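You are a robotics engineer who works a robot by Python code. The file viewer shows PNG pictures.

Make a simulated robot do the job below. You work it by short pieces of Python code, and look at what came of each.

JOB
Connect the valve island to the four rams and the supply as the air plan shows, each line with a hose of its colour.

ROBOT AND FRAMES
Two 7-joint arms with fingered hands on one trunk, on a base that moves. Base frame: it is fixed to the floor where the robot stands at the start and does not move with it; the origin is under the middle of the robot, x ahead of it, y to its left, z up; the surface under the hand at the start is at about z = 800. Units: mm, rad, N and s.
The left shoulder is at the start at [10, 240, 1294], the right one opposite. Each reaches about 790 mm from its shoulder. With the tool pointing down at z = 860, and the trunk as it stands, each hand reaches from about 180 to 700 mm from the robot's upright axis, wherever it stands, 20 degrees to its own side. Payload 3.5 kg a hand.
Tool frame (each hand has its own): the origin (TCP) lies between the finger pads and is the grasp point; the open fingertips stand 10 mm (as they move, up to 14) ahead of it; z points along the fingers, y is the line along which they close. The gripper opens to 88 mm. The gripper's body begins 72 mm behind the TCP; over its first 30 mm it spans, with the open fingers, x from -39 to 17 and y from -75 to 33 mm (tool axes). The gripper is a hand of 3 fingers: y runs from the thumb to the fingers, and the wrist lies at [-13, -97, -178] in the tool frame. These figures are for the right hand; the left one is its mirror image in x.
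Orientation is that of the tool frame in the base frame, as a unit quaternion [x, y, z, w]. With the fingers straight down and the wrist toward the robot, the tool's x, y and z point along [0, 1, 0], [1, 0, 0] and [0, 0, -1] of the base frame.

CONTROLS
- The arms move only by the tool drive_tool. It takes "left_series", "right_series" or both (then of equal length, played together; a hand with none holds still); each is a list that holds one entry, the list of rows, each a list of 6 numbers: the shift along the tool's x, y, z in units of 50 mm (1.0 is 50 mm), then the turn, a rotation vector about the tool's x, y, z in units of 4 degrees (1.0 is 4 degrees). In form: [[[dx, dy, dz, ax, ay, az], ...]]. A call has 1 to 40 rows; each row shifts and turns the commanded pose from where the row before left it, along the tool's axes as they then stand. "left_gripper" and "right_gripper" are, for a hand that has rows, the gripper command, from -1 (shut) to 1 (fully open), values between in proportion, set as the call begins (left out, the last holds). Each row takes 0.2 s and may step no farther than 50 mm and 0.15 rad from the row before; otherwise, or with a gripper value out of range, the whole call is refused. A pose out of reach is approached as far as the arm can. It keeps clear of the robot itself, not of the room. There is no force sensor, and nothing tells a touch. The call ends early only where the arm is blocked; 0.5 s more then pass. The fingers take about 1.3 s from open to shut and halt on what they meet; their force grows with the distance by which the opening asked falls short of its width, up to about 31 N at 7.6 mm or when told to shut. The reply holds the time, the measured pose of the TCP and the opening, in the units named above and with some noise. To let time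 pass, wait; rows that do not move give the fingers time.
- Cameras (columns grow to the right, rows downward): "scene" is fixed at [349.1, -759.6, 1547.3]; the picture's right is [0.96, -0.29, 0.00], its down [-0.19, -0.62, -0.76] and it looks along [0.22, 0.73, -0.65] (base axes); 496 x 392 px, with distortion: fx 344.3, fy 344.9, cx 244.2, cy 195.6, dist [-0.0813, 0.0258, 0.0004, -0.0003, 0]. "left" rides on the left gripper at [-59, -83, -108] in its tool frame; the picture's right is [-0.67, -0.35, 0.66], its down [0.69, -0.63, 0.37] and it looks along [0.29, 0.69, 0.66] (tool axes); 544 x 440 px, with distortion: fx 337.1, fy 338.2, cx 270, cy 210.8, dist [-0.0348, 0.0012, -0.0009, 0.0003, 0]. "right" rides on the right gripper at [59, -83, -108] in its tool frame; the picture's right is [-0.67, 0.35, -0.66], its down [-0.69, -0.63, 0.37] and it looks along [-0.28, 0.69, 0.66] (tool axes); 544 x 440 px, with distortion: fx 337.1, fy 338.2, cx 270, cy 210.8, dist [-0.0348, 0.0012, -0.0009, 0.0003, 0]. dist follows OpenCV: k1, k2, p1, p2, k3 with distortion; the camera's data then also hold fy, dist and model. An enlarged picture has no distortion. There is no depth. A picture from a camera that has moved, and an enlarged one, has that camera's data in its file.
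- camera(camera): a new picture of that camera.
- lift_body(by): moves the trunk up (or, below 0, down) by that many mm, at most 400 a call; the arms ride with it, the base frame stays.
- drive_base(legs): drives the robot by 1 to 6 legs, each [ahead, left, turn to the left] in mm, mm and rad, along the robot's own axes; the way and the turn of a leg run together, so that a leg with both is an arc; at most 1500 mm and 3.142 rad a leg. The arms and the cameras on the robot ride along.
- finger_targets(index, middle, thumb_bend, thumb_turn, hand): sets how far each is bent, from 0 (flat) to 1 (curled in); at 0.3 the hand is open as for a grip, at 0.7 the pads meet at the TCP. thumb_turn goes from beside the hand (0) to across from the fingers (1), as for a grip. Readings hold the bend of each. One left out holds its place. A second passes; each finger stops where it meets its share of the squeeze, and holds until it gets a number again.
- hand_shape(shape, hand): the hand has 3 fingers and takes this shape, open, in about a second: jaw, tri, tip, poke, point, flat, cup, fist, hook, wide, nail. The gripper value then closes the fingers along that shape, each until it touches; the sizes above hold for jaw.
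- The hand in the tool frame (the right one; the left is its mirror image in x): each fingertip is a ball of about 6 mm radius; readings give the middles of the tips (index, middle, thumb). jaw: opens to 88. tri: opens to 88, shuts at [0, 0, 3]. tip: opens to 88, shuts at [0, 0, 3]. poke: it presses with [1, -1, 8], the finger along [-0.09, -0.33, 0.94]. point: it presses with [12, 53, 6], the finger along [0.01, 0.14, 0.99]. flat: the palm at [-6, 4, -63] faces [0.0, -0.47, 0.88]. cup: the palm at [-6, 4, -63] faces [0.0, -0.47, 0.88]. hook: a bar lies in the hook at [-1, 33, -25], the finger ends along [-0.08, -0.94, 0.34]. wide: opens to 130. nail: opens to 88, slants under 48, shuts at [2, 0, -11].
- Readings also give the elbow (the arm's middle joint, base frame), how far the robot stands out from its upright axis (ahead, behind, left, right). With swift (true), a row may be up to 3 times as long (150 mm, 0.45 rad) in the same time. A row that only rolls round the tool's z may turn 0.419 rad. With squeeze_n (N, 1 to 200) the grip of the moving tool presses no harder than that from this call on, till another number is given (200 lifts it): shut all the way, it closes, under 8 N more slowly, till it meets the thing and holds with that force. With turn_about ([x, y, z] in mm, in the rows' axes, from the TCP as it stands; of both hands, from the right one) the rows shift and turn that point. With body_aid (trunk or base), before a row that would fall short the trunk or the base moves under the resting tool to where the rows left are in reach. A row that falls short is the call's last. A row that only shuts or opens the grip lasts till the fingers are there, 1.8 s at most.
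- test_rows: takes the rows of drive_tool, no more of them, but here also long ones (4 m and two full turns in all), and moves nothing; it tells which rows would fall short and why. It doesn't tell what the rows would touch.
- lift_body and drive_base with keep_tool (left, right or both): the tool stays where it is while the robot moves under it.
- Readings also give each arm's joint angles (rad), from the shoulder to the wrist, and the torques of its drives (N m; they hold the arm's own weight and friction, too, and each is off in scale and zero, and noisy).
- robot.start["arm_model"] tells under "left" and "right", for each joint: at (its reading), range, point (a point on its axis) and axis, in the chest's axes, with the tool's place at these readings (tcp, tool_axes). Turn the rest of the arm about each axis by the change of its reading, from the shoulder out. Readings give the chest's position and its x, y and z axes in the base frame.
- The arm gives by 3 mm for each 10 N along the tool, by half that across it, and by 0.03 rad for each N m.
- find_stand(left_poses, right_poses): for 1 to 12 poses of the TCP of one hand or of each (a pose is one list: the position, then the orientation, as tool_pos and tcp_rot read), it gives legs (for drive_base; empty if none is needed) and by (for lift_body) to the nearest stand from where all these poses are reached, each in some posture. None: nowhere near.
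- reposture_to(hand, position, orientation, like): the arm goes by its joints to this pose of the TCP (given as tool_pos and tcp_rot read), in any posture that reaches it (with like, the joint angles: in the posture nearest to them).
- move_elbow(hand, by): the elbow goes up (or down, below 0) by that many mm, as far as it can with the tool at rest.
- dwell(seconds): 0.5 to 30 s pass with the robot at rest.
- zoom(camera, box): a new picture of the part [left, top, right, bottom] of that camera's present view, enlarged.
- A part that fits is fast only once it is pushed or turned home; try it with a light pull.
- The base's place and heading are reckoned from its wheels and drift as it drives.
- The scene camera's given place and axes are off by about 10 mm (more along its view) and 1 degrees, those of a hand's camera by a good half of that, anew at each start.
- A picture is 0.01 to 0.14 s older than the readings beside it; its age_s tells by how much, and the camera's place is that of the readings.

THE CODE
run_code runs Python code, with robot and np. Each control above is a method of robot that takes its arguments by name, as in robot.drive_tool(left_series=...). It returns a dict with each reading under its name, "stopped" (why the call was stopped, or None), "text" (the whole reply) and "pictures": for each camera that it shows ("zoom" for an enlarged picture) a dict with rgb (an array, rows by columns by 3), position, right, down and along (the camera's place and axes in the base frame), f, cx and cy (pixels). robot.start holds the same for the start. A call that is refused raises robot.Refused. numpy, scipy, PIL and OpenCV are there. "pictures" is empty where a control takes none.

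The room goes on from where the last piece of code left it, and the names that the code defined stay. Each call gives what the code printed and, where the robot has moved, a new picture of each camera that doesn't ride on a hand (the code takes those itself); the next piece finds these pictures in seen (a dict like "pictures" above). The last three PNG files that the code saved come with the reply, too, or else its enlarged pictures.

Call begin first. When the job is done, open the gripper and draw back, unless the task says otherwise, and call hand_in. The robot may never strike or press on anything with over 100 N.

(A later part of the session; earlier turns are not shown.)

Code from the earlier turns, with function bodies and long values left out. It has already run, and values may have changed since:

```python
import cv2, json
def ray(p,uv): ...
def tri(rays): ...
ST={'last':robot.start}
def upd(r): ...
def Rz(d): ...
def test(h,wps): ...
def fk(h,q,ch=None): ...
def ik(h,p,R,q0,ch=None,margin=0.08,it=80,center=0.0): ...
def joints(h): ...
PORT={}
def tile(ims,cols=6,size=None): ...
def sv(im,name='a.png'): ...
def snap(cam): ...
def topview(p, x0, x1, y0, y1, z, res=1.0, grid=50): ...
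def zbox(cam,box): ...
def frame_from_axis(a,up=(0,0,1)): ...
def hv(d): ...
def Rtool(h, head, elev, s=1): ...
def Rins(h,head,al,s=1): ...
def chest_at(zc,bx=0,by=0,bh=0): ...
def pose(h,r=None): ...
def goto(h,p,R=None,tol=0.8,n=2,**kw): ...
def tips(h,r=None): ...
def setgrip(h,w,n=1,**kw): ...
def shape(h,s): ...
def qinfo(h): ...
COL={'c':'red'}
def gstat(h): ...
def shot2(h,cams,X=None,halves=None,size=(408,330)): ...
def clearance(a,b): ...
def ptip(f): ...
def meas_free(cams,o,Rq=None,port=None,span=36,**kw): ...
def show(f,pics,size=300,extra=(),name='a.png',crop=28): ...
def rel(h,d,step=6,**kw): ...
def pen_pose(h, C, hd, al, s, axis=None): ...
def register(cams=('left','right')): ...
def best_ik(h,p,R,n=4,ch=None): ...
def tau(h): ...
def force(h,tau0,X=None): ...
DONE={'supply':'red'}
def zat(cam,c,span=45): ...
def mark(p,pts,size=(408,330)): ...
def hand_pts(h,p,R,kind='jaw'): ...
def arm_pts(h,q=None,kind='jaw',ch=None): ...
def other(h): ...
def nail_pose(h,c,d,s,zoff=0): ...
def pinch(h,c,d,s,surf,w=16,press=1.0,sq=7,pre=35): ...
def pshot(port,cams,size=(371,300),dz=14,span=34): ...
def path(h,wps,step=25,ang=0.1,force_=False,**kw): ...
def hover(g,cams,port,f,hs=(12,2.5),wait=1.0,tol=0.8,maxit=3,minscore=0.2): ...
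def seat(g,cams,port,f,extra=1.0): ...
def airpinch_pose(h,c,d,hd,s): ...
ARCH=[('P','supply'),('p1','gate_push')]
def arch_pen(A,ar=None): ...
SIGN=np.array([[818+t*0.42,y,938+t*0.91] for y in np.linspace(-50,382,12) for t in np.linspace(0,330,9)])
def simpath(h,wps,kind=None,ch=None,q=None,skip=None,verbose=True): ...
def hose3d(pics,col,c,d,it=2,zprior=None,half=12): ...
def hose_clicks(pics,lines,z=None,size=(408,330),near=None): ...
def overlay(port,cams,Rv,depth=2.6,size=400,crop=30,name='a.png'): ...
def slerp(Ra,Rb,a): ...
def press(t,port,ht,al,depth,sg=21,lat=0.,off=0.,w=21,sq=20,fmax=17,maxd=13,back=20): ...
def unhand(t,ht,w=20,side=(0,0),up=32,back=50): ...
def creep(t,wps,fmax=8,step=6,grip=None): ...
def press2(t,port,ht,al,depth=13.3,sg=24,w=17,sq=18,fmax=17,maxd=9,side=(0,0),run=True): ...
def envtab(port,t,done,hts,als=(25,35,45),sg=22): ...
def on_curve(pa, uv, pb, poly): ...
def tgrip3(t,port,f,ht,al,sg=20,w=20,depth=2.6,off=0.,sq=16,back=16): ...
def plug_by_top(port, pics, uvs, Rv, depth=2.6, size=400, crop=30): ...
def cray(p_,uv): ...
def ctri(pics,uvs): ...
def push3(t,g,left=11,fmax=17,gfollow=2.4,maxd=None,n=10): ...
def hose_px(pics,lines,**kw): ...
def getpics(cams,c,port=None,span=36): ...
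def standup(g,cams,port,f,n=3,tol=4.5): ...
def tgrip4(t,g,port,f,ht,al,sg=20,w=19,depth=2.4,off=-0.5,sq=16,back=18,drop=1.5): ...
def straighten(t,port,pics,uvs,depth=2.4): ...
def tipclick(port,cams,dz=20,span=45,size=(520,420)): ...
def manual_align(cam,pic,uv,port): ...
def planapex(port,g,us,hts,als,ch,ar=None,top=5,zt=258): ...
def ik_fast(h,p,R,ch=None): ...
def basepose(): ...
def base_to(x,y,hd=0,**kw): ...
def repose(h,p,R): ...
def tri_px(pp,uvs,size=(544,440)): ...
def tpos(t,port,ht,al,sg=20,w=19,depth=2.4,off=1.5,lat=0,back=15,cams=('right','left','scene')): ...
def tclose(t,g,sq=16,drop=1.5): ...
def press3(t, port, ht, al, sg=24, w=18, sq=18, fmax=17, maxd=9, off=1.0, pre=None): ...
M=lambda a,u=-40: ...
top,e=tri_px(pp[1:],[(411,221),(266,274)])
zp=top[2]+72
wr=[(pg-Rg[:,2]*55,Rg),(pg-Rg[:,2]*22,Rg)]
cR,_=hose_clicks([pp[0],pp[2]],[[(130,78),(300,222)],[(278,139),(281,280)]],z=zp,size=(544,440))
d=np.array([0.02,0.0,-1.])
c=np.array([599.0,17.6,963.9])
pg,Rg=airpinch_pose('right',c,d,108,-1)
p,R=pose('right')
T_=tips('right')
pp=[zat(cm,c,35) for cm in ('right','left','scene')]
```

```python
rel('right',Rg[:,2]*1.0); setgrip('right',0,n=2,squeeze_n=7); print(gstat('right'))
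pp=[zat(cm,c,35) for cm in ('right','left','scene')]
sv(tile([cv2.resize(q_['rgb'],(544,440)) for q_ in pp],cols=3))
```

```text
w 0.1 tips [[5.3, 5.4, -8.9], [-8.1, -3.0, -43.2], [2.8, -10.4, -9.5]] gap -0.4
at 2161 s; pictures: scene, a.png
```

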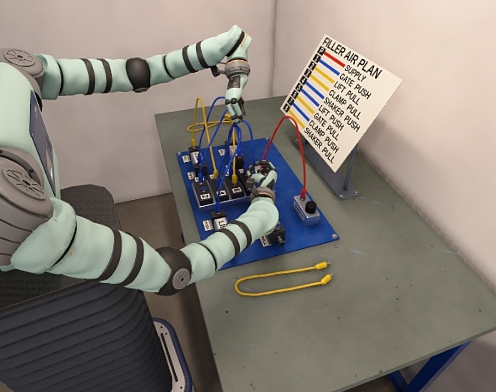

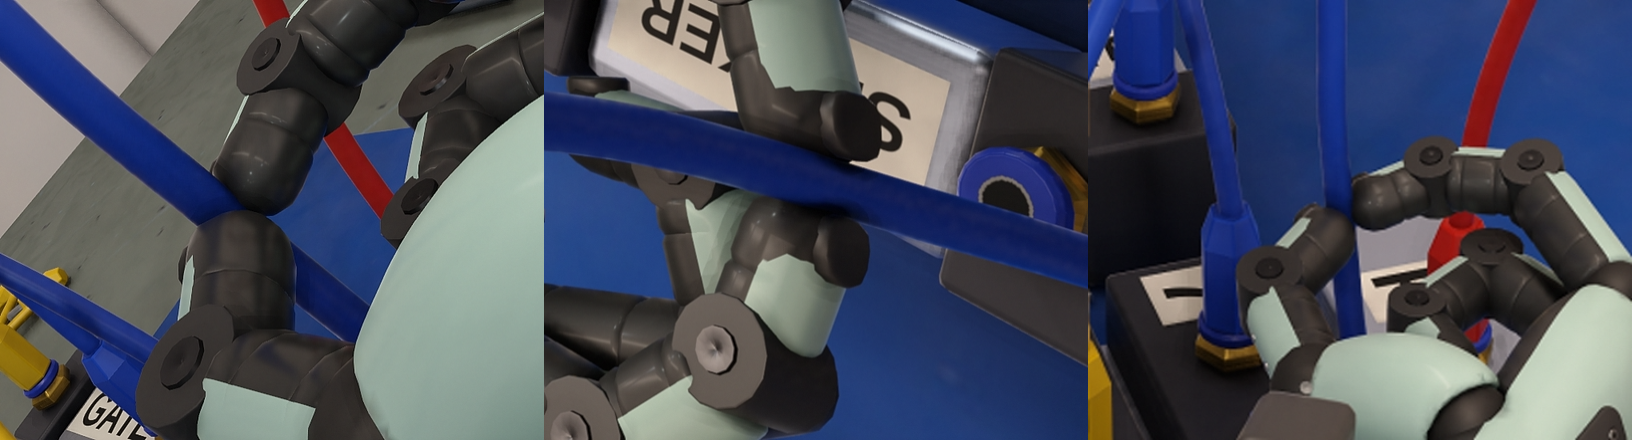

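```python
setgrip('left',28,n=3); p,R=pose('left')
path('left',[(p-R[:,2]*30,R),(p-R[:,2]*30+[-15,0,45],R)],step=12)
print(gstat('right'))
ht,al=-20,40
pT,RT=pen_pose('left',PORT['shaker_push']+[0,0,31],ht,al,-1)
b=best_ik('left',pT,RT,n=8); print(b)
for p_ in ([430,-110,1080],[400,-110,1050],[450,-90,1150],[470,-60,1200]):
    b=best_ik('left',np.array(p_,float),RT,n=6); print(p_,b)
print(qinfo('left'))
sv(tile([zbox('scene',(190,90,280,230))['rgb'],snap('left')['rgb'],snap('right')['rgb']],cols=3))
```

```text
w 0.1 tips [[5.3, 5.4, -8.9], [-8.5, -0.7, -49.2], [3.9, -10.5, -10.5]] gap 0.8
(np.float64(0.5958346216217667), array([ 0.573, -0.046, -0.563,  1.325, -0.089, -1.561,  2.525]), array([220.715,  79.393, 997.604]))
[430, -110, 1080] (np.float64(0.7047200637510515), array([ 1.804,  0.293, -1.598,  2.127,  2.057, -2.562, -1.784]), array([ 366.429,   94.665, 1312.796]))
[400, -110, 1050] (np.float64(1.2381714346642836), array([ 1.715,  0.221, -1.634,  2.172,  2.2  , -2.782, -1.493]), array([ 369.195,   82.993, 1278.159]))
[450, -90, 1150] (np.float64(0.6343441204792971), array([ 1.905,  0.461, -1.479,  2.156,  2.122, -2.515, -1.974]), array([ 353.066,  131.281, 1361.419]))
[470, -60, 1200] (np.float64(0.6351914339224751), array([ 1.909,  0.617, -1.369,  2.157,  2.148, -2.526, -2.148]), array([ 338.394,  173.813, 1377.34 ]))
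left q [ 1.26  0.7  -0.59  1.32  2.62 -2.03 -0.77] margin 0.25 elbow [322.0, 262.4, 1219.0]
at 2165 s; pictures: scene, a.png
```

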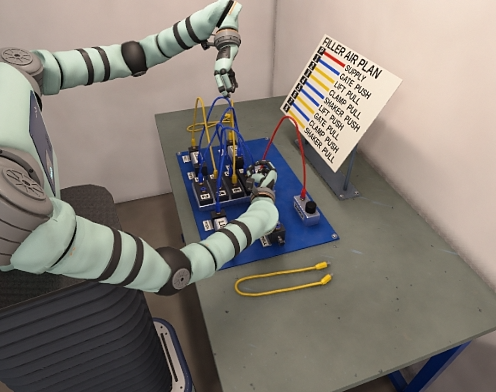

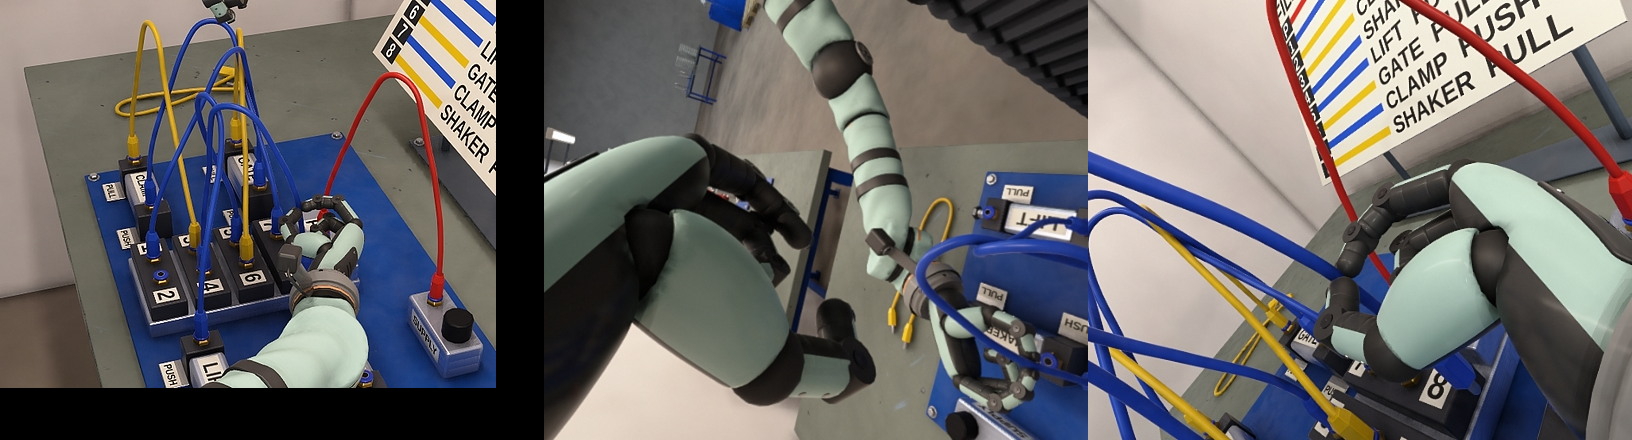

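```python
p,R=pose('right'); Lp=963.9-891.9+44
pg,Rg=airpinch_pose('right',PORT['shaker_push']+[-2,0,Lp+16],d,112,-1)
path('right',[(p+[0,0,22],R),(pg,Rg)],step=8); print(gstat('right'),qinfo('right'))
qT=best_ik('left',pT,RT,n=8)[1]
pre=pT-hv(ht)*45+[0,-8,22]
for back in ([(pre,RT),(pre+[-25,-45,60],RT),(pre+[-20,-70,160],RT),(pre+[0,-80,260],RT)],
             [(pre,RT),(pre+[-25,-45,60],RT),(pre+[-25,-70,160],Rins('left',-20,60,-1)),(pre+[-20,-80,250],Rins('left',-20,80,-1))]):
    simpath('left',back,kind='jaw',q=qT)
print(pre)
```

```text
w 0.1 tips [[5.3, 5.4, -8.9], [-8.5, -0.7, -49.2], [3.9, -10.5, -10.5]] gap 0.8 right q [ 0.7   0.16 -0.34  0.95  2.28 -0.9   0.1 ] margin 0.56 elbow [346.6, -340.9, 1027.5]
left [env,arch,arm,sign,|q6|] [[48, -9, 23, 211, 163], [77, -1, 19, 239, 177], [121, 16, 13, 262, 198], [203, 70, 46, 291, 225]] q [ 0.96 -0.38 -0.31  1.68  0.24 -2.51  2.54] elbow [ 281.  -23. 1084.]
left [env,arch,arm,sign,|q6|] [[48, -9, 23, 211, 163], [77, -1, 19, 239, 177], [120, 13, 14, 263, 185], [184, 56, 50, 300, 172]] q [ 0.56 -0.15 -0.7   1.96 -0.37 -1.72  2.71] elbow [213.  46. 997.]
[573.839 -11.733 914.841]
at 2168 s; pictures: scene
```

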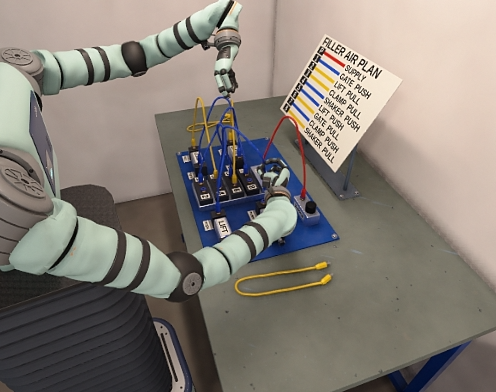

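```python
pH=np.array([545,-80,1225.]); RH=Rins('left',-20,82,-1)
qH,ok=ik('left',pH,RH,np.array([0.56,-0.1,-0.7,1.96,-0.37,-1.72,2.71])); print(ok,qH.round(2),fk('left',qH)[2][3].round())
p,R=pose('left'); path('left',[(np.array([525,0,1235.]),R)],step=20)
def sweep(h,q1,kind='nail'):
    q0=joints(h); O=arm_pts(other(h)); out=[]
    for a in np.linspace(0,1,11):
        q=q0+(q1-q0)*a; A=arm_pts(h,q,kind); out.append([*fk(h,q)[0].round(),round(arch_pen(A,ARCH+[('p4','shaker_push')])[1]),round(clearance(A,O)),round((np.linalg.norm(A[0][:,None]-SIGN[None],axis=2)-A[1][:,None]).min())])
    print(np.array(out,int).T)
sweep('left',qH)
wl=[(np.array([535,-30,1230.]),Rtool('left',40,90,-1)),(np.array([545,-60,1225.]),Rtool('left',110,90,-1)),(pH,RH)]
print(test('left',wl)[:300]); simpath('left',wl)
```

```text
True [ 0.64 -0.2  -0.61  2.05 -0.3  -1.81  2.61] [ 233.   32. 1014.]
[[ 526  535  542  549  555  562  569  574  574  566  546]
 [  -1  -13  -27  -46  -69  -93 -114 -128 -128 -113  -80]
 [1238 1180 1135 1102 1082 1075 1082 1105 1139 1182 1225]
 [ 129   77   46   46   66   86   93  109  117  114  119]
 [ 218  155  104   65   38   26   24   39   66  108  159]
 [ 376  351  327  298  277  267  269  280  299  325  363]]
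every row is in reach
left fingertips at the last pose, as now bent (base frame): [[548.0, -53.0, 1227.0], [512.0, -64.0, 1223.0], [534.0, -91.0, 1227.0]]
left [env,arch,arm,sign,|q6|] [[327, 129, 188, 355, 153], [342, 137, 177, 338, 151], [164, 101, 159, 343, 171]] q [ 0.82  0.03 -0.74  2.06  0.03 -2.12  2.98] elbow [ 279.   91. 1043.]
at 2169 s; pictures: scene
```

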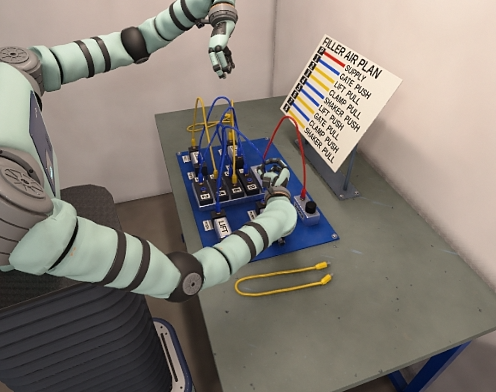

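```python
path('left',wl,step=25,ang=0.12); print(qinfo('left'))
shape('left','jaw'); setgrip('left',21,n=2)
wd=[(pre+[-28,-68,190],Rins('left',-20,65,-1)),(pre+[-28,-45,70],Rins('left',-20,45,-1)),(pre+[-5,-12,12],RT)]
print(test('left',wd)[:300]); simpath('left',wd+[(pT,RT)])
print(gstat('right'))
```

```text
left q [ 0.85  0.04 -0.76  2.06  0.07 -2.16  3.03] margin -0.03 elbow [287.4, 99.7, 1048.9]
every row is in reach
left fingertips at the last pose, as now bent (base frame): [[585.0, -6.0, 928.0], [576.0, -3.0, 918.0], [571.0, -36.0, 924.0]]
left [env,arch,arm,sign,|q6|] [[165, 52, 56, 304, 213], [105, 1, 19, 263, 212], [70, -4, 28, 236, 195], [34, -3, 2, 192, 171]] q [ 0.74  0.16 -0.88  1.34  0.26 -1.71  2.85] elbow [ 259.  131. 1028.]
w 0.1 tips [[5.3, 5.4, -8.9], [-8.5, -0.7, -49.2], [3.9, -10.5, -10.5]] gap 0.8
at 2181 s; pictures: scene
```

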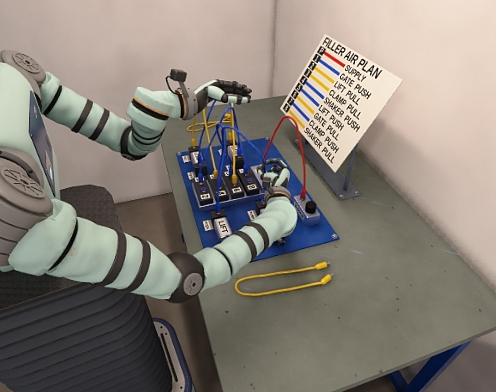

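```python
nm=['tip','f1','th1','f2','th2','b1','b2','b3','wr','cam']
def gap2(Rr,pr,t,p_,R_,kg='nail'):
    a=hand_pts(other(t),pr,Rr,kg); b=hand_pts(t,p_,R_); D=np.linalg.norm(a[0][:,None]-b[0][None],axis=2)-a[1][:,None]-b[1][None]; i,j=np.unravel_index(D.argmin(),D.shape); return '%d(%s-%s)'%(D.min(),nm[i],nm[j])
for hg in (112,120,128):
    pg_,Rg_=airpinch_pose('right',PORT['shaker_push']+[0,0,Lp-2.5],d,hg,-1); b=ik('right',pg_,Rg_,joints('right'))
    print('G',hg,b[1],b[0].round(2),'arch',round(arch_pen(hand_pts('right',pg_,Rg_,'nail'))[1]))
    for al_ in (35,42,50):
        row=[]
        for h_ in (-35,-28,-20,-12):
            p_,R_=pen_pose('left',PORT['shaker_push']+[0,0,31],h_,al_,-1); row.append('%d:%s a%d'%(h_,gap2(Rg_,pg_,'left',p_,R_),arch_pen(hand_pts('left',p_,R_))[1]))
        print('  ',al_,' '.join(row))
```

```text
G 112 True [ 0.72  0.13 -0.33  0.82  2.34 -0.94  0.  ] arch 48
   35 -35:10(th1-b2) a-15 -28:7(th1-b2) a-7 -20:4(th1-b2) a5 -12:1(th1-b2) a19
   42 -35:20(th1-b2) a-29 -28:17(th1-b2) a-20 -20:13(th1-b2) a-5 -12:7(cam-cam) a10
   50 -35:31(th1-b2) a-33 -28:28(th1-b2) a-28 -20:24(th2-cam) a-14 -12:16(cam-cam) a1
G 120 True [ 0.88  0.11 -0.3   0.53  2.47 -1.21 -0.02] arch 45
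   35 -35:14(th1-b2) a-15 -28:11(th1-b2) a-7 -20:7(th1-b2) a5 -12:4(th1-b2) a19
   42 -35:24(th1-b2) a-29 -28:20(th1-b2) a-20 -20:17(th1-b2) a-5 -12:13(th1-b2) a10
   50 -35:33(th1-th2) a-33 -28:31(th1-b2) a-28 -20:28(th1-b2) a-14 -12:24(th2-cam) a1
G 128 False [ 1.19  0.02 -0.35  0.11  2.76 -1.63 -0.15] arch 43
   35 -35:18(th1-b2) a-15 -28:15(th1-b2) a-7 -20:11(th1-b2) a5 -12:7(th1-b2) a19
   42 -35:28(th1-b2) a-29 -28:24(th1-b2) a-20 -20:20(th1-b2) a-5 -12:17(th1-b2) a10
   50 -35:35(th1-th2) a-33 -28:33(th1-th2) a-28 -20:31(th1-b2) a-14 -12:28(th1-b2) a1
at 2181 s; pictures: none, as the robot has not moved
```

```python
ht,al=-16,47
pT,RT=pen_pose('left',PORT['shaker_push']+[0,0,31],ht,al,-1); pre=pT-hv(ht)*48+[0,-14,20]
pg,Rg=airpinch_pose('right',PORT['shaker_push']+[-2,0,Lp+16],d,117,-1); path('right',[(pg,Rg)],step=6,ang=0.04)
wd=[(np.array([552,-85,1110.]),Rins('left',-18,68,-1)),(pre+[-18,-35,75],Rins('left',-16,52,-1)),(pre,RT)]
print(test('left',wd)[:100]); simpath('left',wd+[(pT,RT)])
ST['tf']=tau('left'); path('left',wd[:2],step=18); ST['tf']=tau('left'); creep('left',wd[2:],fmax=10,step=12); print(qinfo('left'),gstat('right'))
register(('left',))
sv(tile([zbox('scene',(190,120,300,240))['rgb'],snap('left')['rgb'],snap('right')['rgb']],cols=3))
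```

```text
every row is in reach
left fingertips at the last pose, as now bent (base frame): [[585.0, -1.0, 914
left [env,arch,arm,sign,|q6|] [[166, 59, 57, 301, 210], [108, 0, 15, 257, 205], [50, -9, 23, 237, 185], [33, -2, 8, 195, 168]] q [ 0.7   0.14 -0.89  1.33  0.12 -1.68  2.98] elbow [ 249.  125. 1018.]
F [-0. -1.  0.] err [-0.9  1.5 -1.1]; 
left q [ 0.55  0.13 -0.83  1.59  0.07 -1.83  2.91] margin 0.09 elbow [211.0, 132.2, 991.5] w 0.1 tips [[5.3, 5.4, -8.9], [-8.5, -0.7, -49.2], [3.9, -10.5, -10.5]] gap 0.8
left 1 [0.9 0. ]; drift {'d': array([-6.082, -3.841,  0.   ]), 'th': np.float64(-0.05063193107888599)} rms 0.0
at 2188 s; pictures: scene, a.png
```

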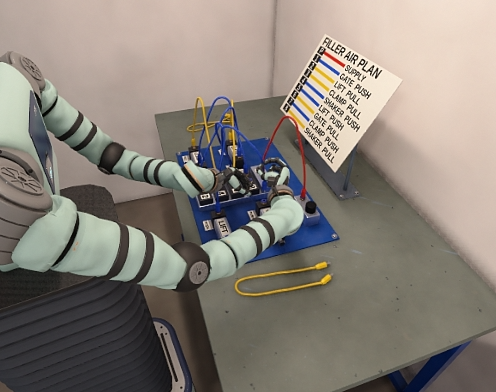

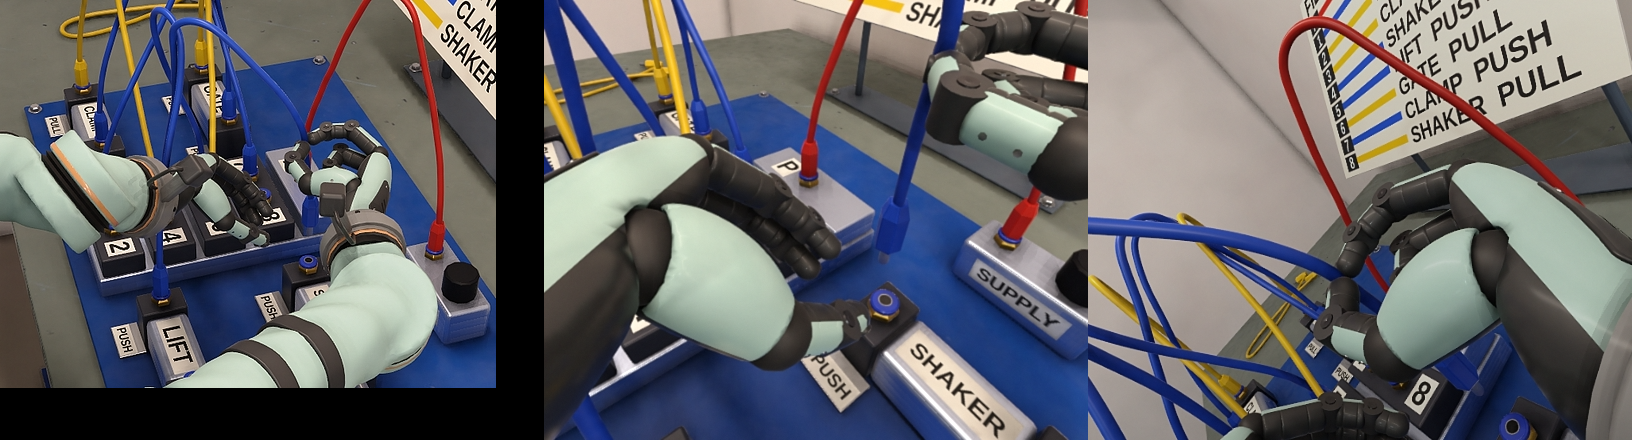

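```python
X,e=tri([ray(snap('left'),(347,230)),ray(zbox('scene',(190,120,300,240)),(310,213))]); print(X,e)
cams=('left','scene'); port='shaker_push'
f,pics=meas_free(cams,X-[0,0,13],port=port,dp=3); show(f,pics,size=400)
```

```text
[620.68   -8.485 904.731] [np.float64(0.2563776414017195), np.float64(0.2563776414015646)]
left aligned [ 0. -0.  0.]; scene aligned [-0.  -0.1 -0.1]; 
 shoulder [621.1  -8.2 893.1] tilt [-0.3 -0.6] score [0.36 0.42] shift 0.0 tip-port [ 3.8 11.2 20.4]
at 2188 s; pictures: a.png
```

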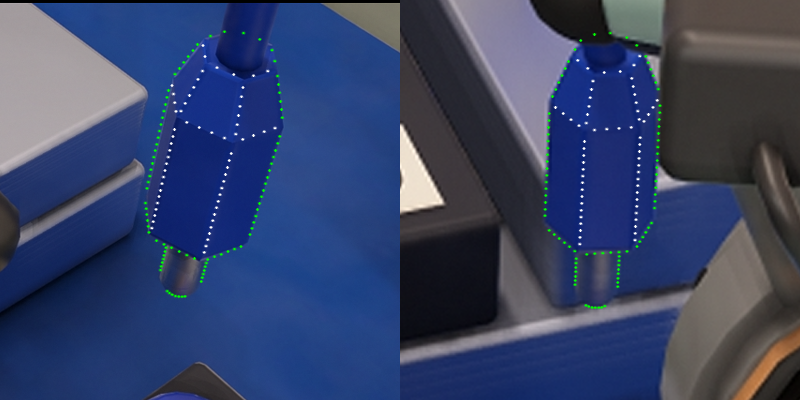

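```python
f,pics,ok=hover('right',cams,port,f); print(ok); show(f,pics,size=400)
pg_,Rg_=pose('right'); pT,RT=pen_pose('left',PORT[port]+[0,0,31]+hv(ht)*1.5,ht,al,-1); print(gap2(Rg_,pg_-[0,0,4],'left',pT,RT), qinfo('right'))
```

```text
left aligned [-0.9 -1.  -0.9]; scene aligned [-0.1  0.  -0. ]; tip-port [-0.1 -0.8 11.3] tilt [-0.  -0.5] score [0.36 0.39] shift 0.0
tip-port [-0.4 -0.5  3.2] tilt [-0.1 -0.4] score [0.35 0.37] shift 0.0
True
14(th1-b2) right q [ 0.74  0.16 -0.33  0.79  2.39 -1.08  0.05] margin 0.48 elbow [352.7, -340.1, 1034.4]
at 2192 s; pictures: scene, a.png
```

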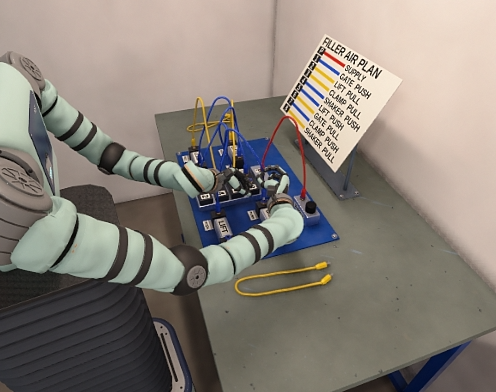

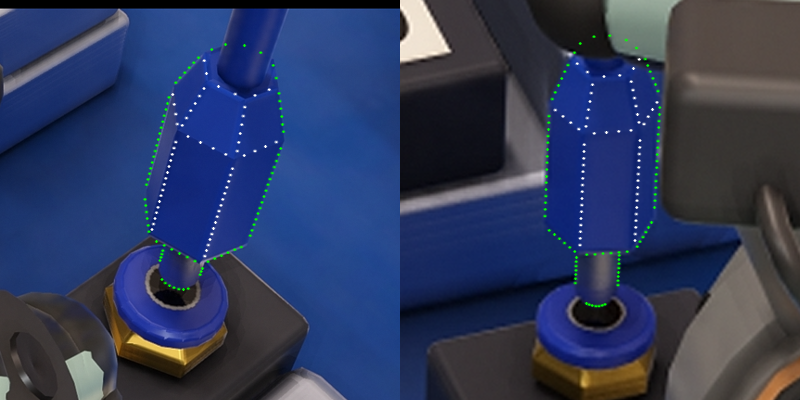

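```python
f,pics=seat('right',cams,port,f,extra=-0.5); show(f,pics,size=400,name='b.png')
if np.linalg.norm((ptip(f)-PORT[port])[:2])<1.5 and (ptip(f)-PORT[port])[2]<-0.5:
    tpos('left',port,ht,al,w=18,off=1.0,back=18); print(qinfo('left'))
    T_=tips('left'); pp=[zat(cm,PORT[port]+[0,0,25],45) for cm in ('left','right','scene')]
    sv(tile([mark(q_,list(T_)+[PORT[port],PORT[port]+[0,0,42]],size=(544,440)) for q_ in pp],cols=3))
```

```text
tip-port [-0.2 -0.2 -1.8] tilt [-0.8 -0.2] score [0.41 0.27] shift 0.0
F [-1.6  0.3  0.3] h [ 3.9 -4.7  0.4] lat [-15.9 -16.1  16.8] z [ 5.3 -6.3  1. ]
left q [ 0.66  0.1  -0.83  1.32  0.04 -1.65  2.92] margin 0.08 elbow [243.5, 122.6, 1011.3]
at 2198 s; pictures: scene, b.png, a.png
```

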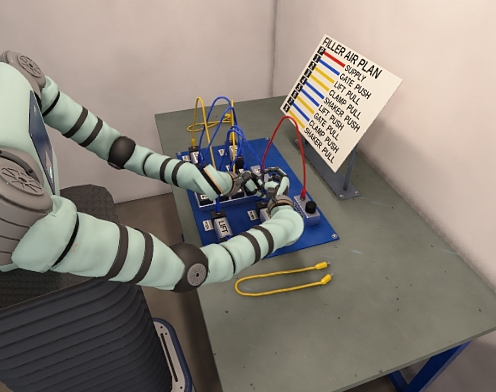

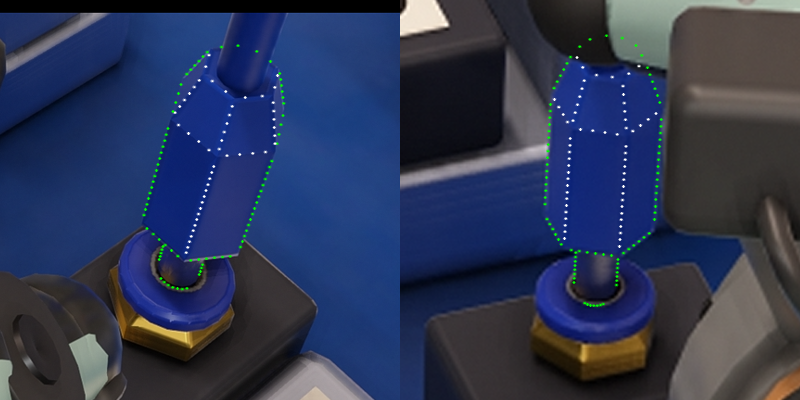

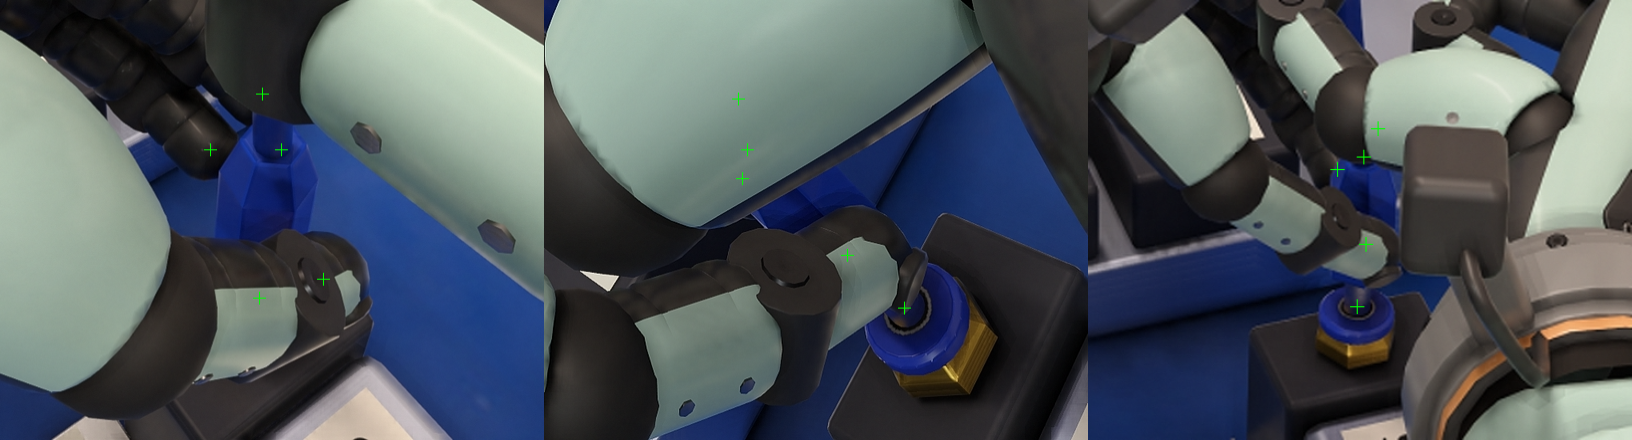

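```python
tclose('left','right',drop=0)
Rv=frame_from_axis((0,0,-1),f[1][:,1]); pics=overlay(port,('left','right','scene'),Rv)
```

```text
w 8.3 tips [[-5.5, 9.4, 3.5], [9.6, 11.1, 2.9], [-0.6, -11.3, 1.4]] gap 9.6
w 6.3 tips [[-5.7, 6.0, 2.8], [8.4, 9.8, 3.1], [-0.7, -9.8, 1.7]] gap 5.7 [-0.9 -0.   0.2]
at 2201 s; pictures: scene, a.png
```

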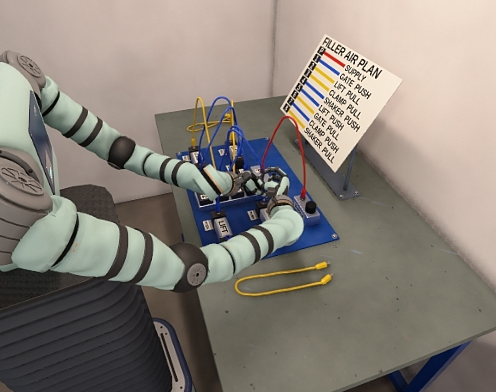

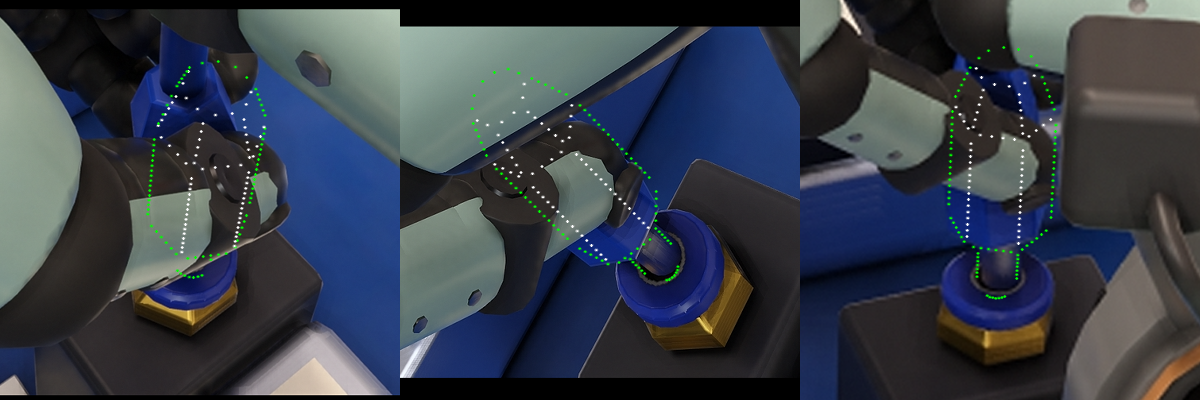

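```python
straighten('left',port,[pics[0],pics[2]],[(184,86),(184,66)],depth=1.8)
pics=overlay(port,('left','right','scene'),Rv)
```

```text
top [-1.9  4.2 38.4] 0.1
lean [5.9 2.7 0. ]
[-1.5  2.1  2.4]
at 2202 s; pictures: scene, a.png
```

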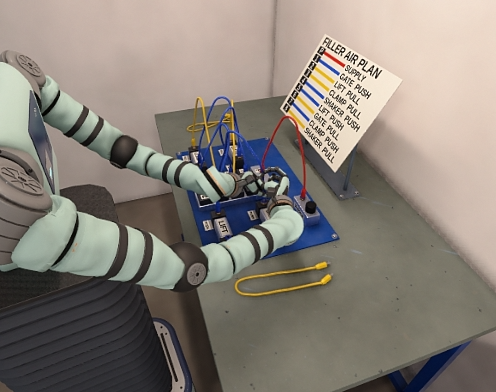

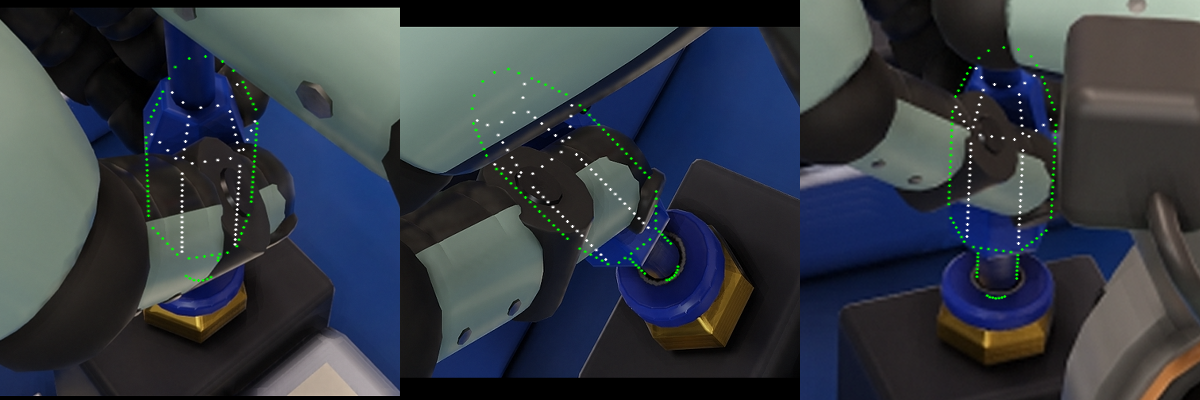

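```python
push3('left','right',left=10,fmax=18)
pics=overlay(port,('left','right','scene'),Rv,depth=13.8)
```

```text
-2.7 mm 4.6 N; -5.0 mm 5.6 N; -7.7 mm 10.4 N; -10.3 mm 10.5 N; -12.9 mm 13.0 N; -15.4 mm 16.9 N; -18.5 mm 16.2 N; -17.5 mm 23.0 N; [-1.  4. 23.] w 8.9 tips [[-7.1, 6.6, 3.1], [8.3, 12.3, 2.0], [-3.5, -6.3, 0.8]] gap 3.8
at 2208 s; pictures: scene, a.png
```

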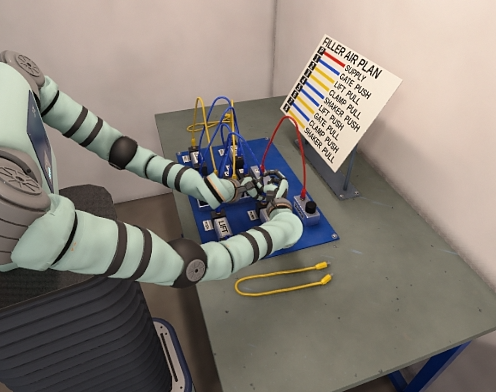

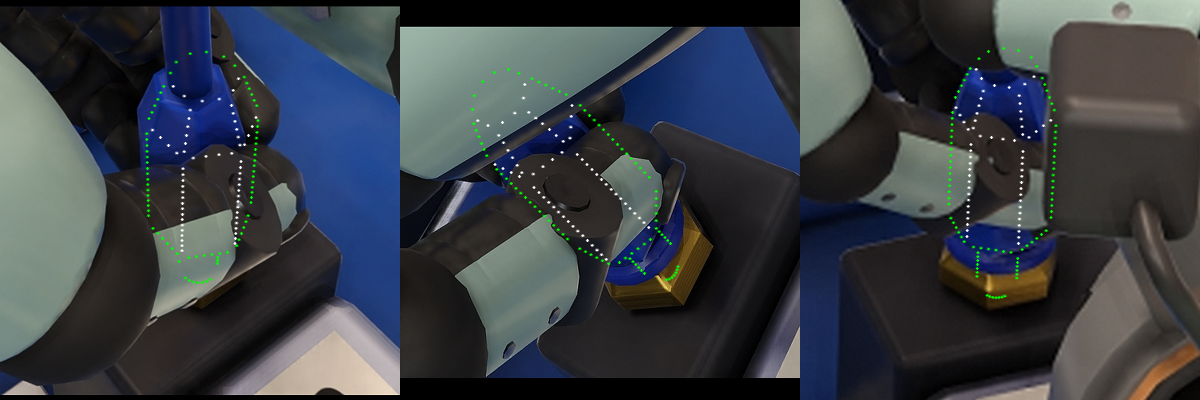

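```python
F=force('left',ST['t0'])[2]; rel('left',[0,0,max(F-5,0)*0.4],step=2.5); setgrip('left',21,n=3)
path('left',[(pT-hv(ht)*16+[0,0,-4],RT),(pT-hv(ht)*40+[0,-8,12],RT)],step=8)
setgrip('right',28,n=3); p,R=pose('right'); print(gstat('right'))
path('right',[(p-R[:,2]*25,R),(p-R[:,2]*70+[0,0,10],R)],step=10)
DONE['shaker_push']='blue'; ARCH.append(('p4','shaker_push'))
ims=[]; pshot(port,('left','scene'),size=(544,440),span=24,dz=10); ims.append(zbox('scene',(190,100,300,240))['rgb']); sv(tile(ims,cols=3))
```

```text
w 28.9 tips [[1.5, 20.7, -10.5], [-8.2, -2.8, -39.4], [1.4, -20.5, -11.9]] gap 17.4
at 2216 s; pictures: scene, a.png
```

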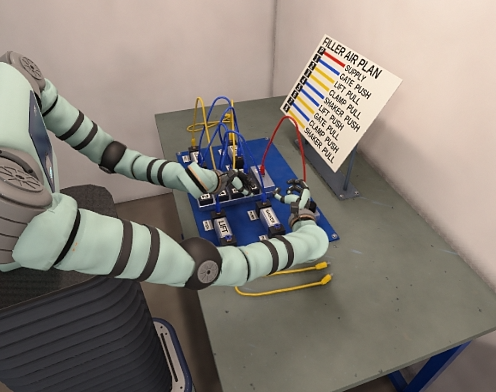

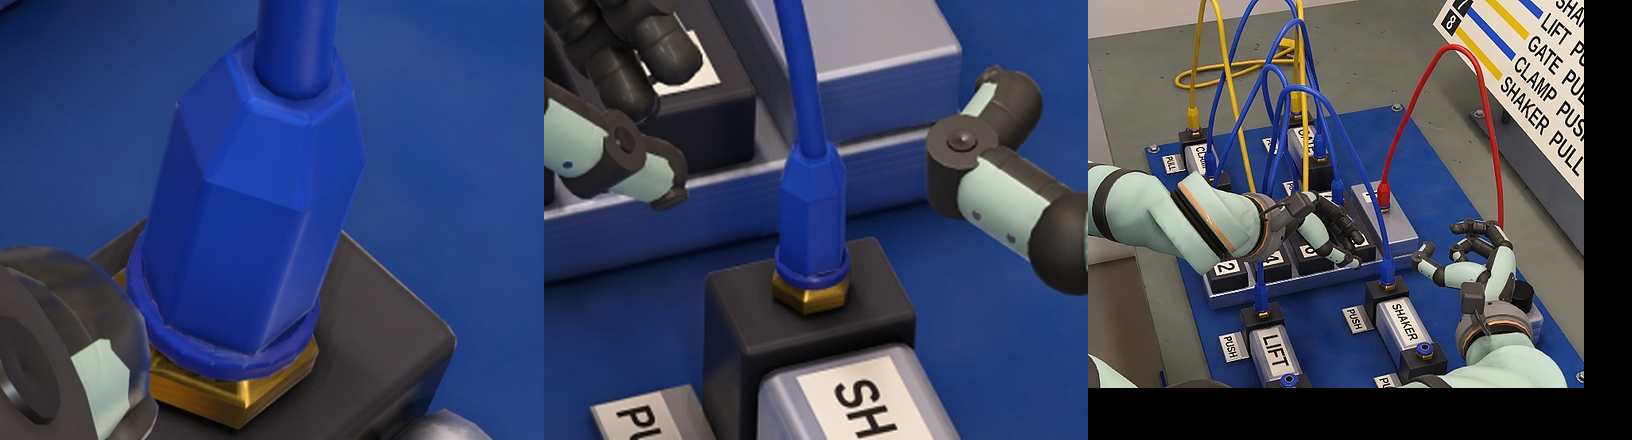

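```python
print(press3('left',port,ht,al,off=0.5))
ims=[]; pshot(port,('left','scene'),size=(544,440),span=24,dz=10)
pic=snap('scene'); ims.append(topview(pic,400,800,-450,-120,803,res=0.9)); sv(tile(ims,cols=3))
for (bx,by,bh) in [(52,-145,10),(50,-200,0),(40,-260,0),(30,-320,0)]:
    row=[]
    for zc in (1170,1120):
        for hd in (90,270):
            p_,R_=nail_pose('left',(470,-255,804),hv(hd),-1); b=ik_fast('left',p_,R_,chest_at(zc,bx,by,bh))
            row.append('%d/%d:%s'%(zc,hd,None if b is None else (round(float(b[0]),2),b[1].round(1).tolist())))
    print(bx,by,bh,row)
```

```text
F [-2. -0.  1.] err [-1.4  1.5 -0.1]; F [-1. -0.  0.] err [ 2.2 -0.4  0.6]; 
w 5.6 tips [[-5.0, 5.2, 2.9], [8.9, 9.5, 3.4], [0.4, -10.6, 2.0]] gap 5.9 [1.1 0.6 0.7] [ 0.3 -0.1  0.2]
-1.8 mm 5.4 N; -1.7 mm 13.0 N; -2.1 mm 18.5 N; w 3.6 tips [[-8.5, 0.8, 1.5], [9.5, 10.7, 4.3], [-2.4, -8.0, 1.2]] gap 1.8
True
52 -145 10 ['1170/90:(0.59, [1.0, -0.1, -1.2, 1.3, 0.7, -1.8, 1.9])', '1170/270:None', '1120/90:(0.6, [1.1, -0.1, -1.1, 1.5, 0.8, -2.1, 2.0])', '1120/270:None']
50 -200 0 ['1170/90:(0.27, [0.8, 0.2, -1.1, 1.7, 0.7, -2.0, 2.0])', '1170/270:(0.88, [1.3, -0.1, -0.8, 0.5, 2.1, -2.4, -1.4])', '1120/90:(0.38, [0.9, 0.2, -1.0, 1.9, 0.9, -2.3, 2.1])', '1120/270:(0.75, [1.3, 0.0, -0.9, 0.9, 2.4, -2.5, -1.1])']
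40 -260 0 ['1170/90:(0.29, [0.5, 0.2, -0.8, 1.8, 0.5, -1.9, 1.6])', '1170/270:(0.63, [1.1, 0.1, -0.9, 0.8, 2.3, -2.5, -1.3])', '1120/90:(0.32, [0.8, 0.3, -1.0, 2.0, 0.9, -2.2, 2.0])', '1120/270:(0.73, [1.2, 0.2, -0.9, 1.1, 2.5, -2.6, -1.0])']
30 -320 0 ['1170/90:(0.23, [0.5, 0.3, -0.7, 1.9, 0.6, -1.9, 1.5])', '1170/270:(0.62, [1.1, 0.2, -0.9, 1.0, 2.4, -2.6, -1.3])', '1120/90:(0.35, [0.6, 0.3, -0.7, 2.1, 0.7, -2.1, 1.6])', '1120/270:(0.74, [1.2, 0.4, -0.9, 1.2, 2.6, -2.6, -1.1])']
at 2228 s; pictures: scene, a.png
```

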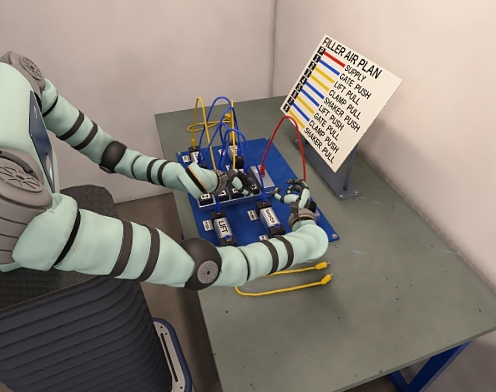

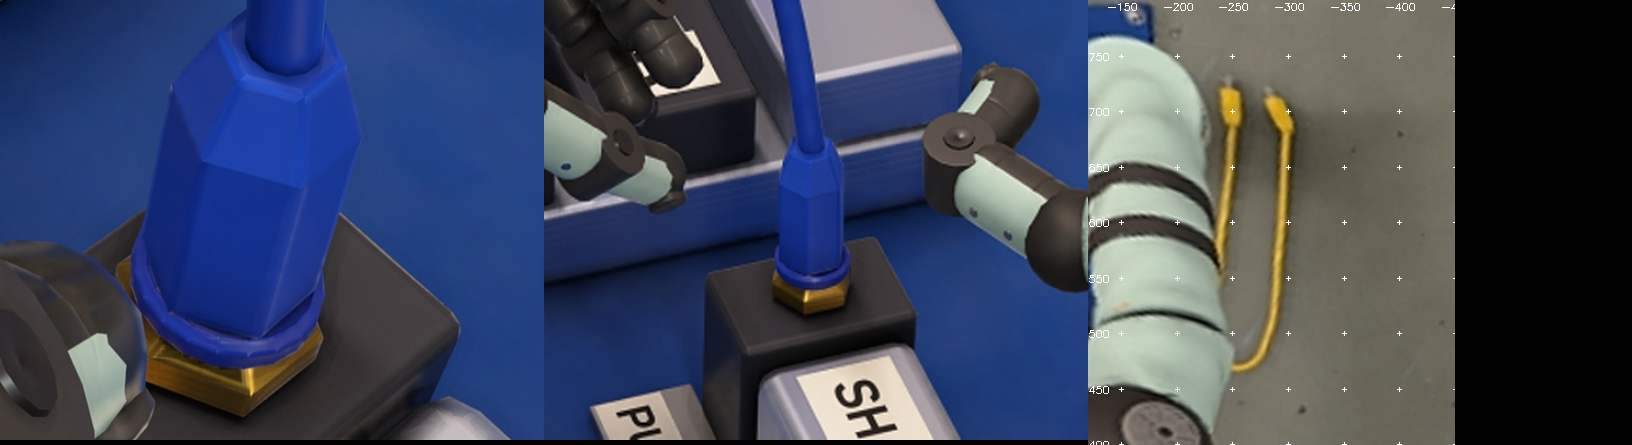

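```python
p,R=pose('right'); pP,RP=pen_pose('right',np.array([640,-430,1010.]),80,45,-1)
wr=[(p+[0,-70,40],R),(np.array([660,-300,1020.]),slerp(R,RP,0.5)),(pP,RP)]
simpath('right',wr); path('right',wr,step=25); shape('right','jaw'); setgrip('right',21,n=1); print(qinfo('right'))
p,R=pose('left'); Rg=Rtool('left',90,90,-1)
wl=[(p+[-5,-35,45],R),(np.array([560,-120,1000.]),slerp(R,Rg,0.3)),(np.array([520,-160,1000.]),Rg)]
print(test('left',wl)[:100]); simpath('left',wl)
```

```text
right [env,arch,arm,sign,|q6|] [[100, 96, 87, 136, 130], [157, 169, 128, 194, 97], [212, 316, 245, 318, 67]] q [ 0.26  1.24 -0.28  1.66  1.66 -0.67  0.91] elbow [ 249. -639. 1150.]
right q [ 0.23  1.17 -0.18  1.66  1.64 -0.77  0.91] margin 0.86 elbow [250.6, -629.4, 1133.0]
every row is in reach
left fingertips at the last pose, as now bent (base frame): [[542.0, -160.0, 9
left [env,arch,arm,sign,|q6|] [[44, 5, 298, 230, 185], [83, 30, 228, 237, 197], [138, 74, 219, 253, 207]] q [ 0.94  0.05 -0.84  1.64  0.94 -2.12  1.72] elbow [ 300.   89. 1070.]
at 2234 s; pictures: scene
```

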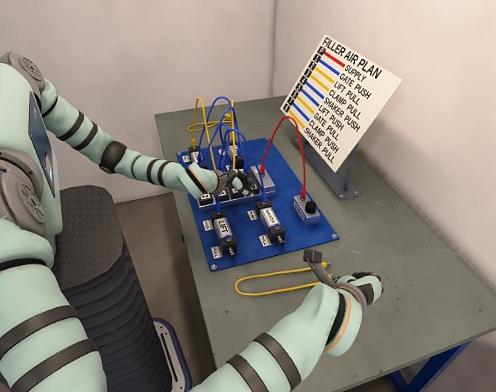

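```python
path('left',wl,step=22); shape('left','nail'); setgrip('left',17,n=1)
base_to(*basepose()[:2],0); base_to(30,-275,0)
r=upd(robot.lift_body(by=float(1160-ST['last']['chest position'][2]))); print(r['stopped'],pose('left')[0],pose('right')[0],ST['last']['chest position'])
COL['c']='yellow'
pg,Rg=nail_pose('left',(470,-255,804),hv(90),-1)
wps=[(pg+[-10,0,75],Rg)]; simpath('left',wps); path('left',wps,step=25); print(qinfo('left'))
pic=snap('left'); sv(tile([pic['rgb'],topview(pic,430,760,-360,-160,803,res=0.7)],cols=2))
```

```text
stopped None [  60.7 -140.1    0.4]
stopped None [  27.9 -277.4    0.2]
None [ 479.206 -370.484  914.9  ] [ 551.551 -658.848  927.2  ] [47.2, -276.0, 1158.9]
left [env,arch,arm,sign,|q6|] [[76, 85, 241, 361, 222]] q [ 0.86  0.42 -0.94  2.06  1.08 -2.27  2.07] elbow [309.  27. 959.]
left q [ 0.92  0.46 -1.    2.07  1.12 -2.26  2.13] margin 0.44 elbow [323.4, 39.1, 972.0]
at 2249 s; pictures: scene, a.png
```

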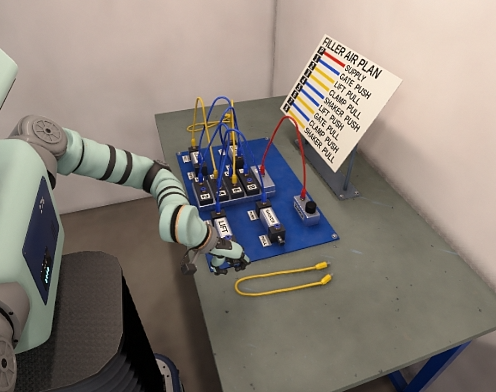

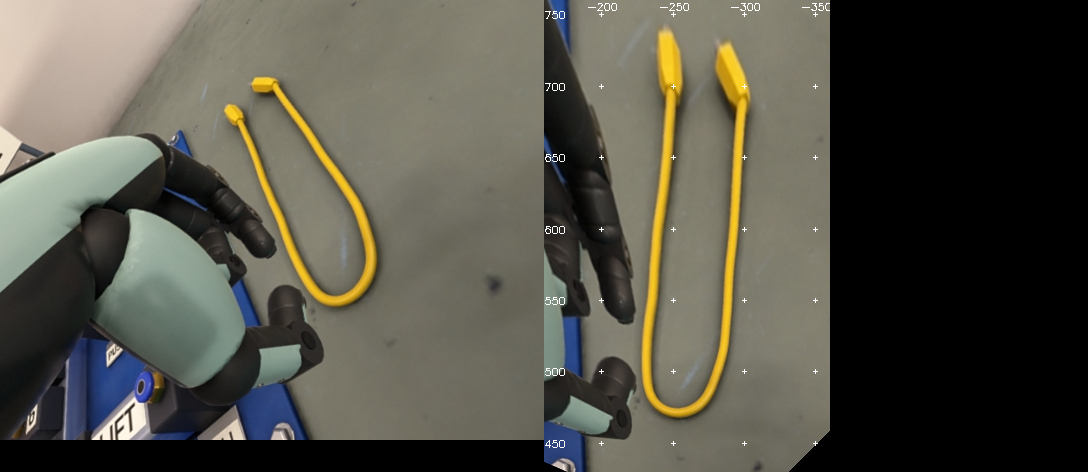

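```python
c0=np.array([471,-250.5,803.5])
c,d=hose3d([zat('left',c0,50)],'yellow',c0,hv(83),zprior=804,half=5)
pinch('left',c,hv(84),-1,800.5,w=17)
rel('left',[0,0,16],step=4); print(gstat('left'),qinfo('left'))
ims=[]; shot2('left',('left','scene')); ims.append(cv2.resize(snap('left')['rgb'],(408,330))); sv(tile(ims,cols=3))
```

```text
hose at [ 470.9 -250.5  804. ] head 80.6 pitch 1.1 views [13] sv 0.00
tips [[485.1, -252.8, 805.9], [456.3, -250.1, 807.2]]
w 0.0 tips [[-3.0, 5.3, -9.6], [7.4, -3.1, -42.2], [-2.4, -9.0, -10.8]] gap -1.9
w 0.0 tips [[-3.0, 5.3, -9.6], [7.1, -1.7, -49.2], [-2.4, -9.0, -10.8]] gap -1.2 left q [ 0.88  0.52 -1.09  1.96  0.87 -1.87  1.87] margin 0.56 elbow [313.3, 58.2, 966.9]
at 2256 s; pictures: scene, a.png
```

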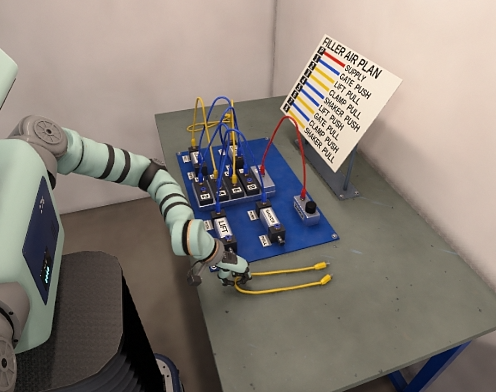

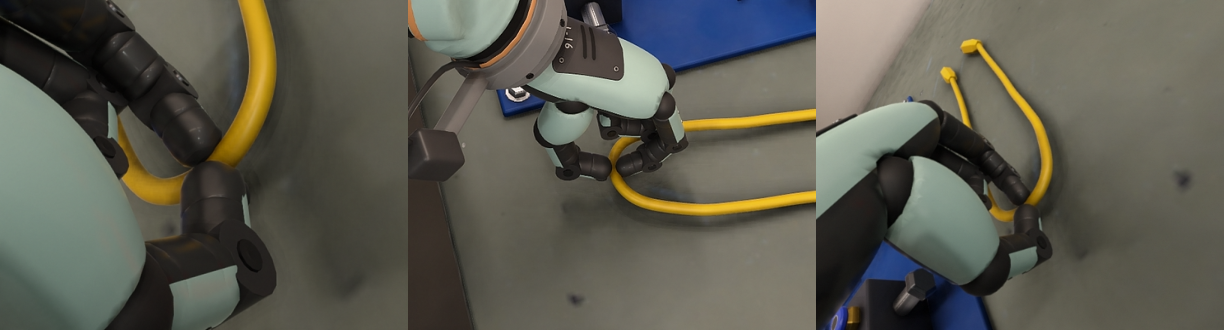

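```python
p,R=pose('left')
path('left',[(p+[4,0,40],R),(p+[18,-2,85],R)],step=10)
r=upd(robot.lift_body(by=135.0)); print(r['stopped'],ST['last']['chest position'],pose('left')[0],gstat('left'),qinfo('left'))
p,R=pose('left'); RG=Rtool('left',0,90,-1)
wps=[(np.array([530,-262,1085.]),Rz(-8)@R),(np.array([550,-262,1130.]),Rz(-30)@R),(np.array([570,-262,1175.]),RG)]
simpath('left',wps); path('left',wps,step=12,ang=0.07); upd(robot.dwell(seconds=1.5)); print(gstat('left'),qinfo('left'))
ims=[snap('left')['rgb'],snap('right')['rgb']]; sv(tile(ims,cols=2))
```

```text
None [15.6, -275.6, 1295.6] [ 489.913 -249.393 1030.8  ] w 0.0 tips [[-3.0, 5.3, -9.6], [7.1, -1.7, -49.2], [-2.4, -9.0, -10.8]] gap -1.2 left q [ 0.82  0.38 -0.82  1.88  1.03 -2.05  1.7 ] margin 0.63 elbow [295.5, 28.3, 1115.2]
left [env,arch,arm,sign,|q6|] [[230, 131, 324, 358, 195], [251, 129, 337, 362, 177], [269, 129, 347, 353, 172]] q [ 1.27  0.36 -0.5   1.09  2.03 -1.94 -0.15] elbow [ 361.  -20. 1242.]
w 0.0 tips [[-3.0, 5.3, -9.6], [7.1, -1.7, -49.2], [-2.4, -9.0, -10.8]] gap -1.2 left q [ 1.28  0.35 -0.48  1.09  2.03 -1.96 -0.13] margin 0.75 elbow [365.6, -15.1, 1241.7]
at 2269 s; pictures: scene, a.png
```

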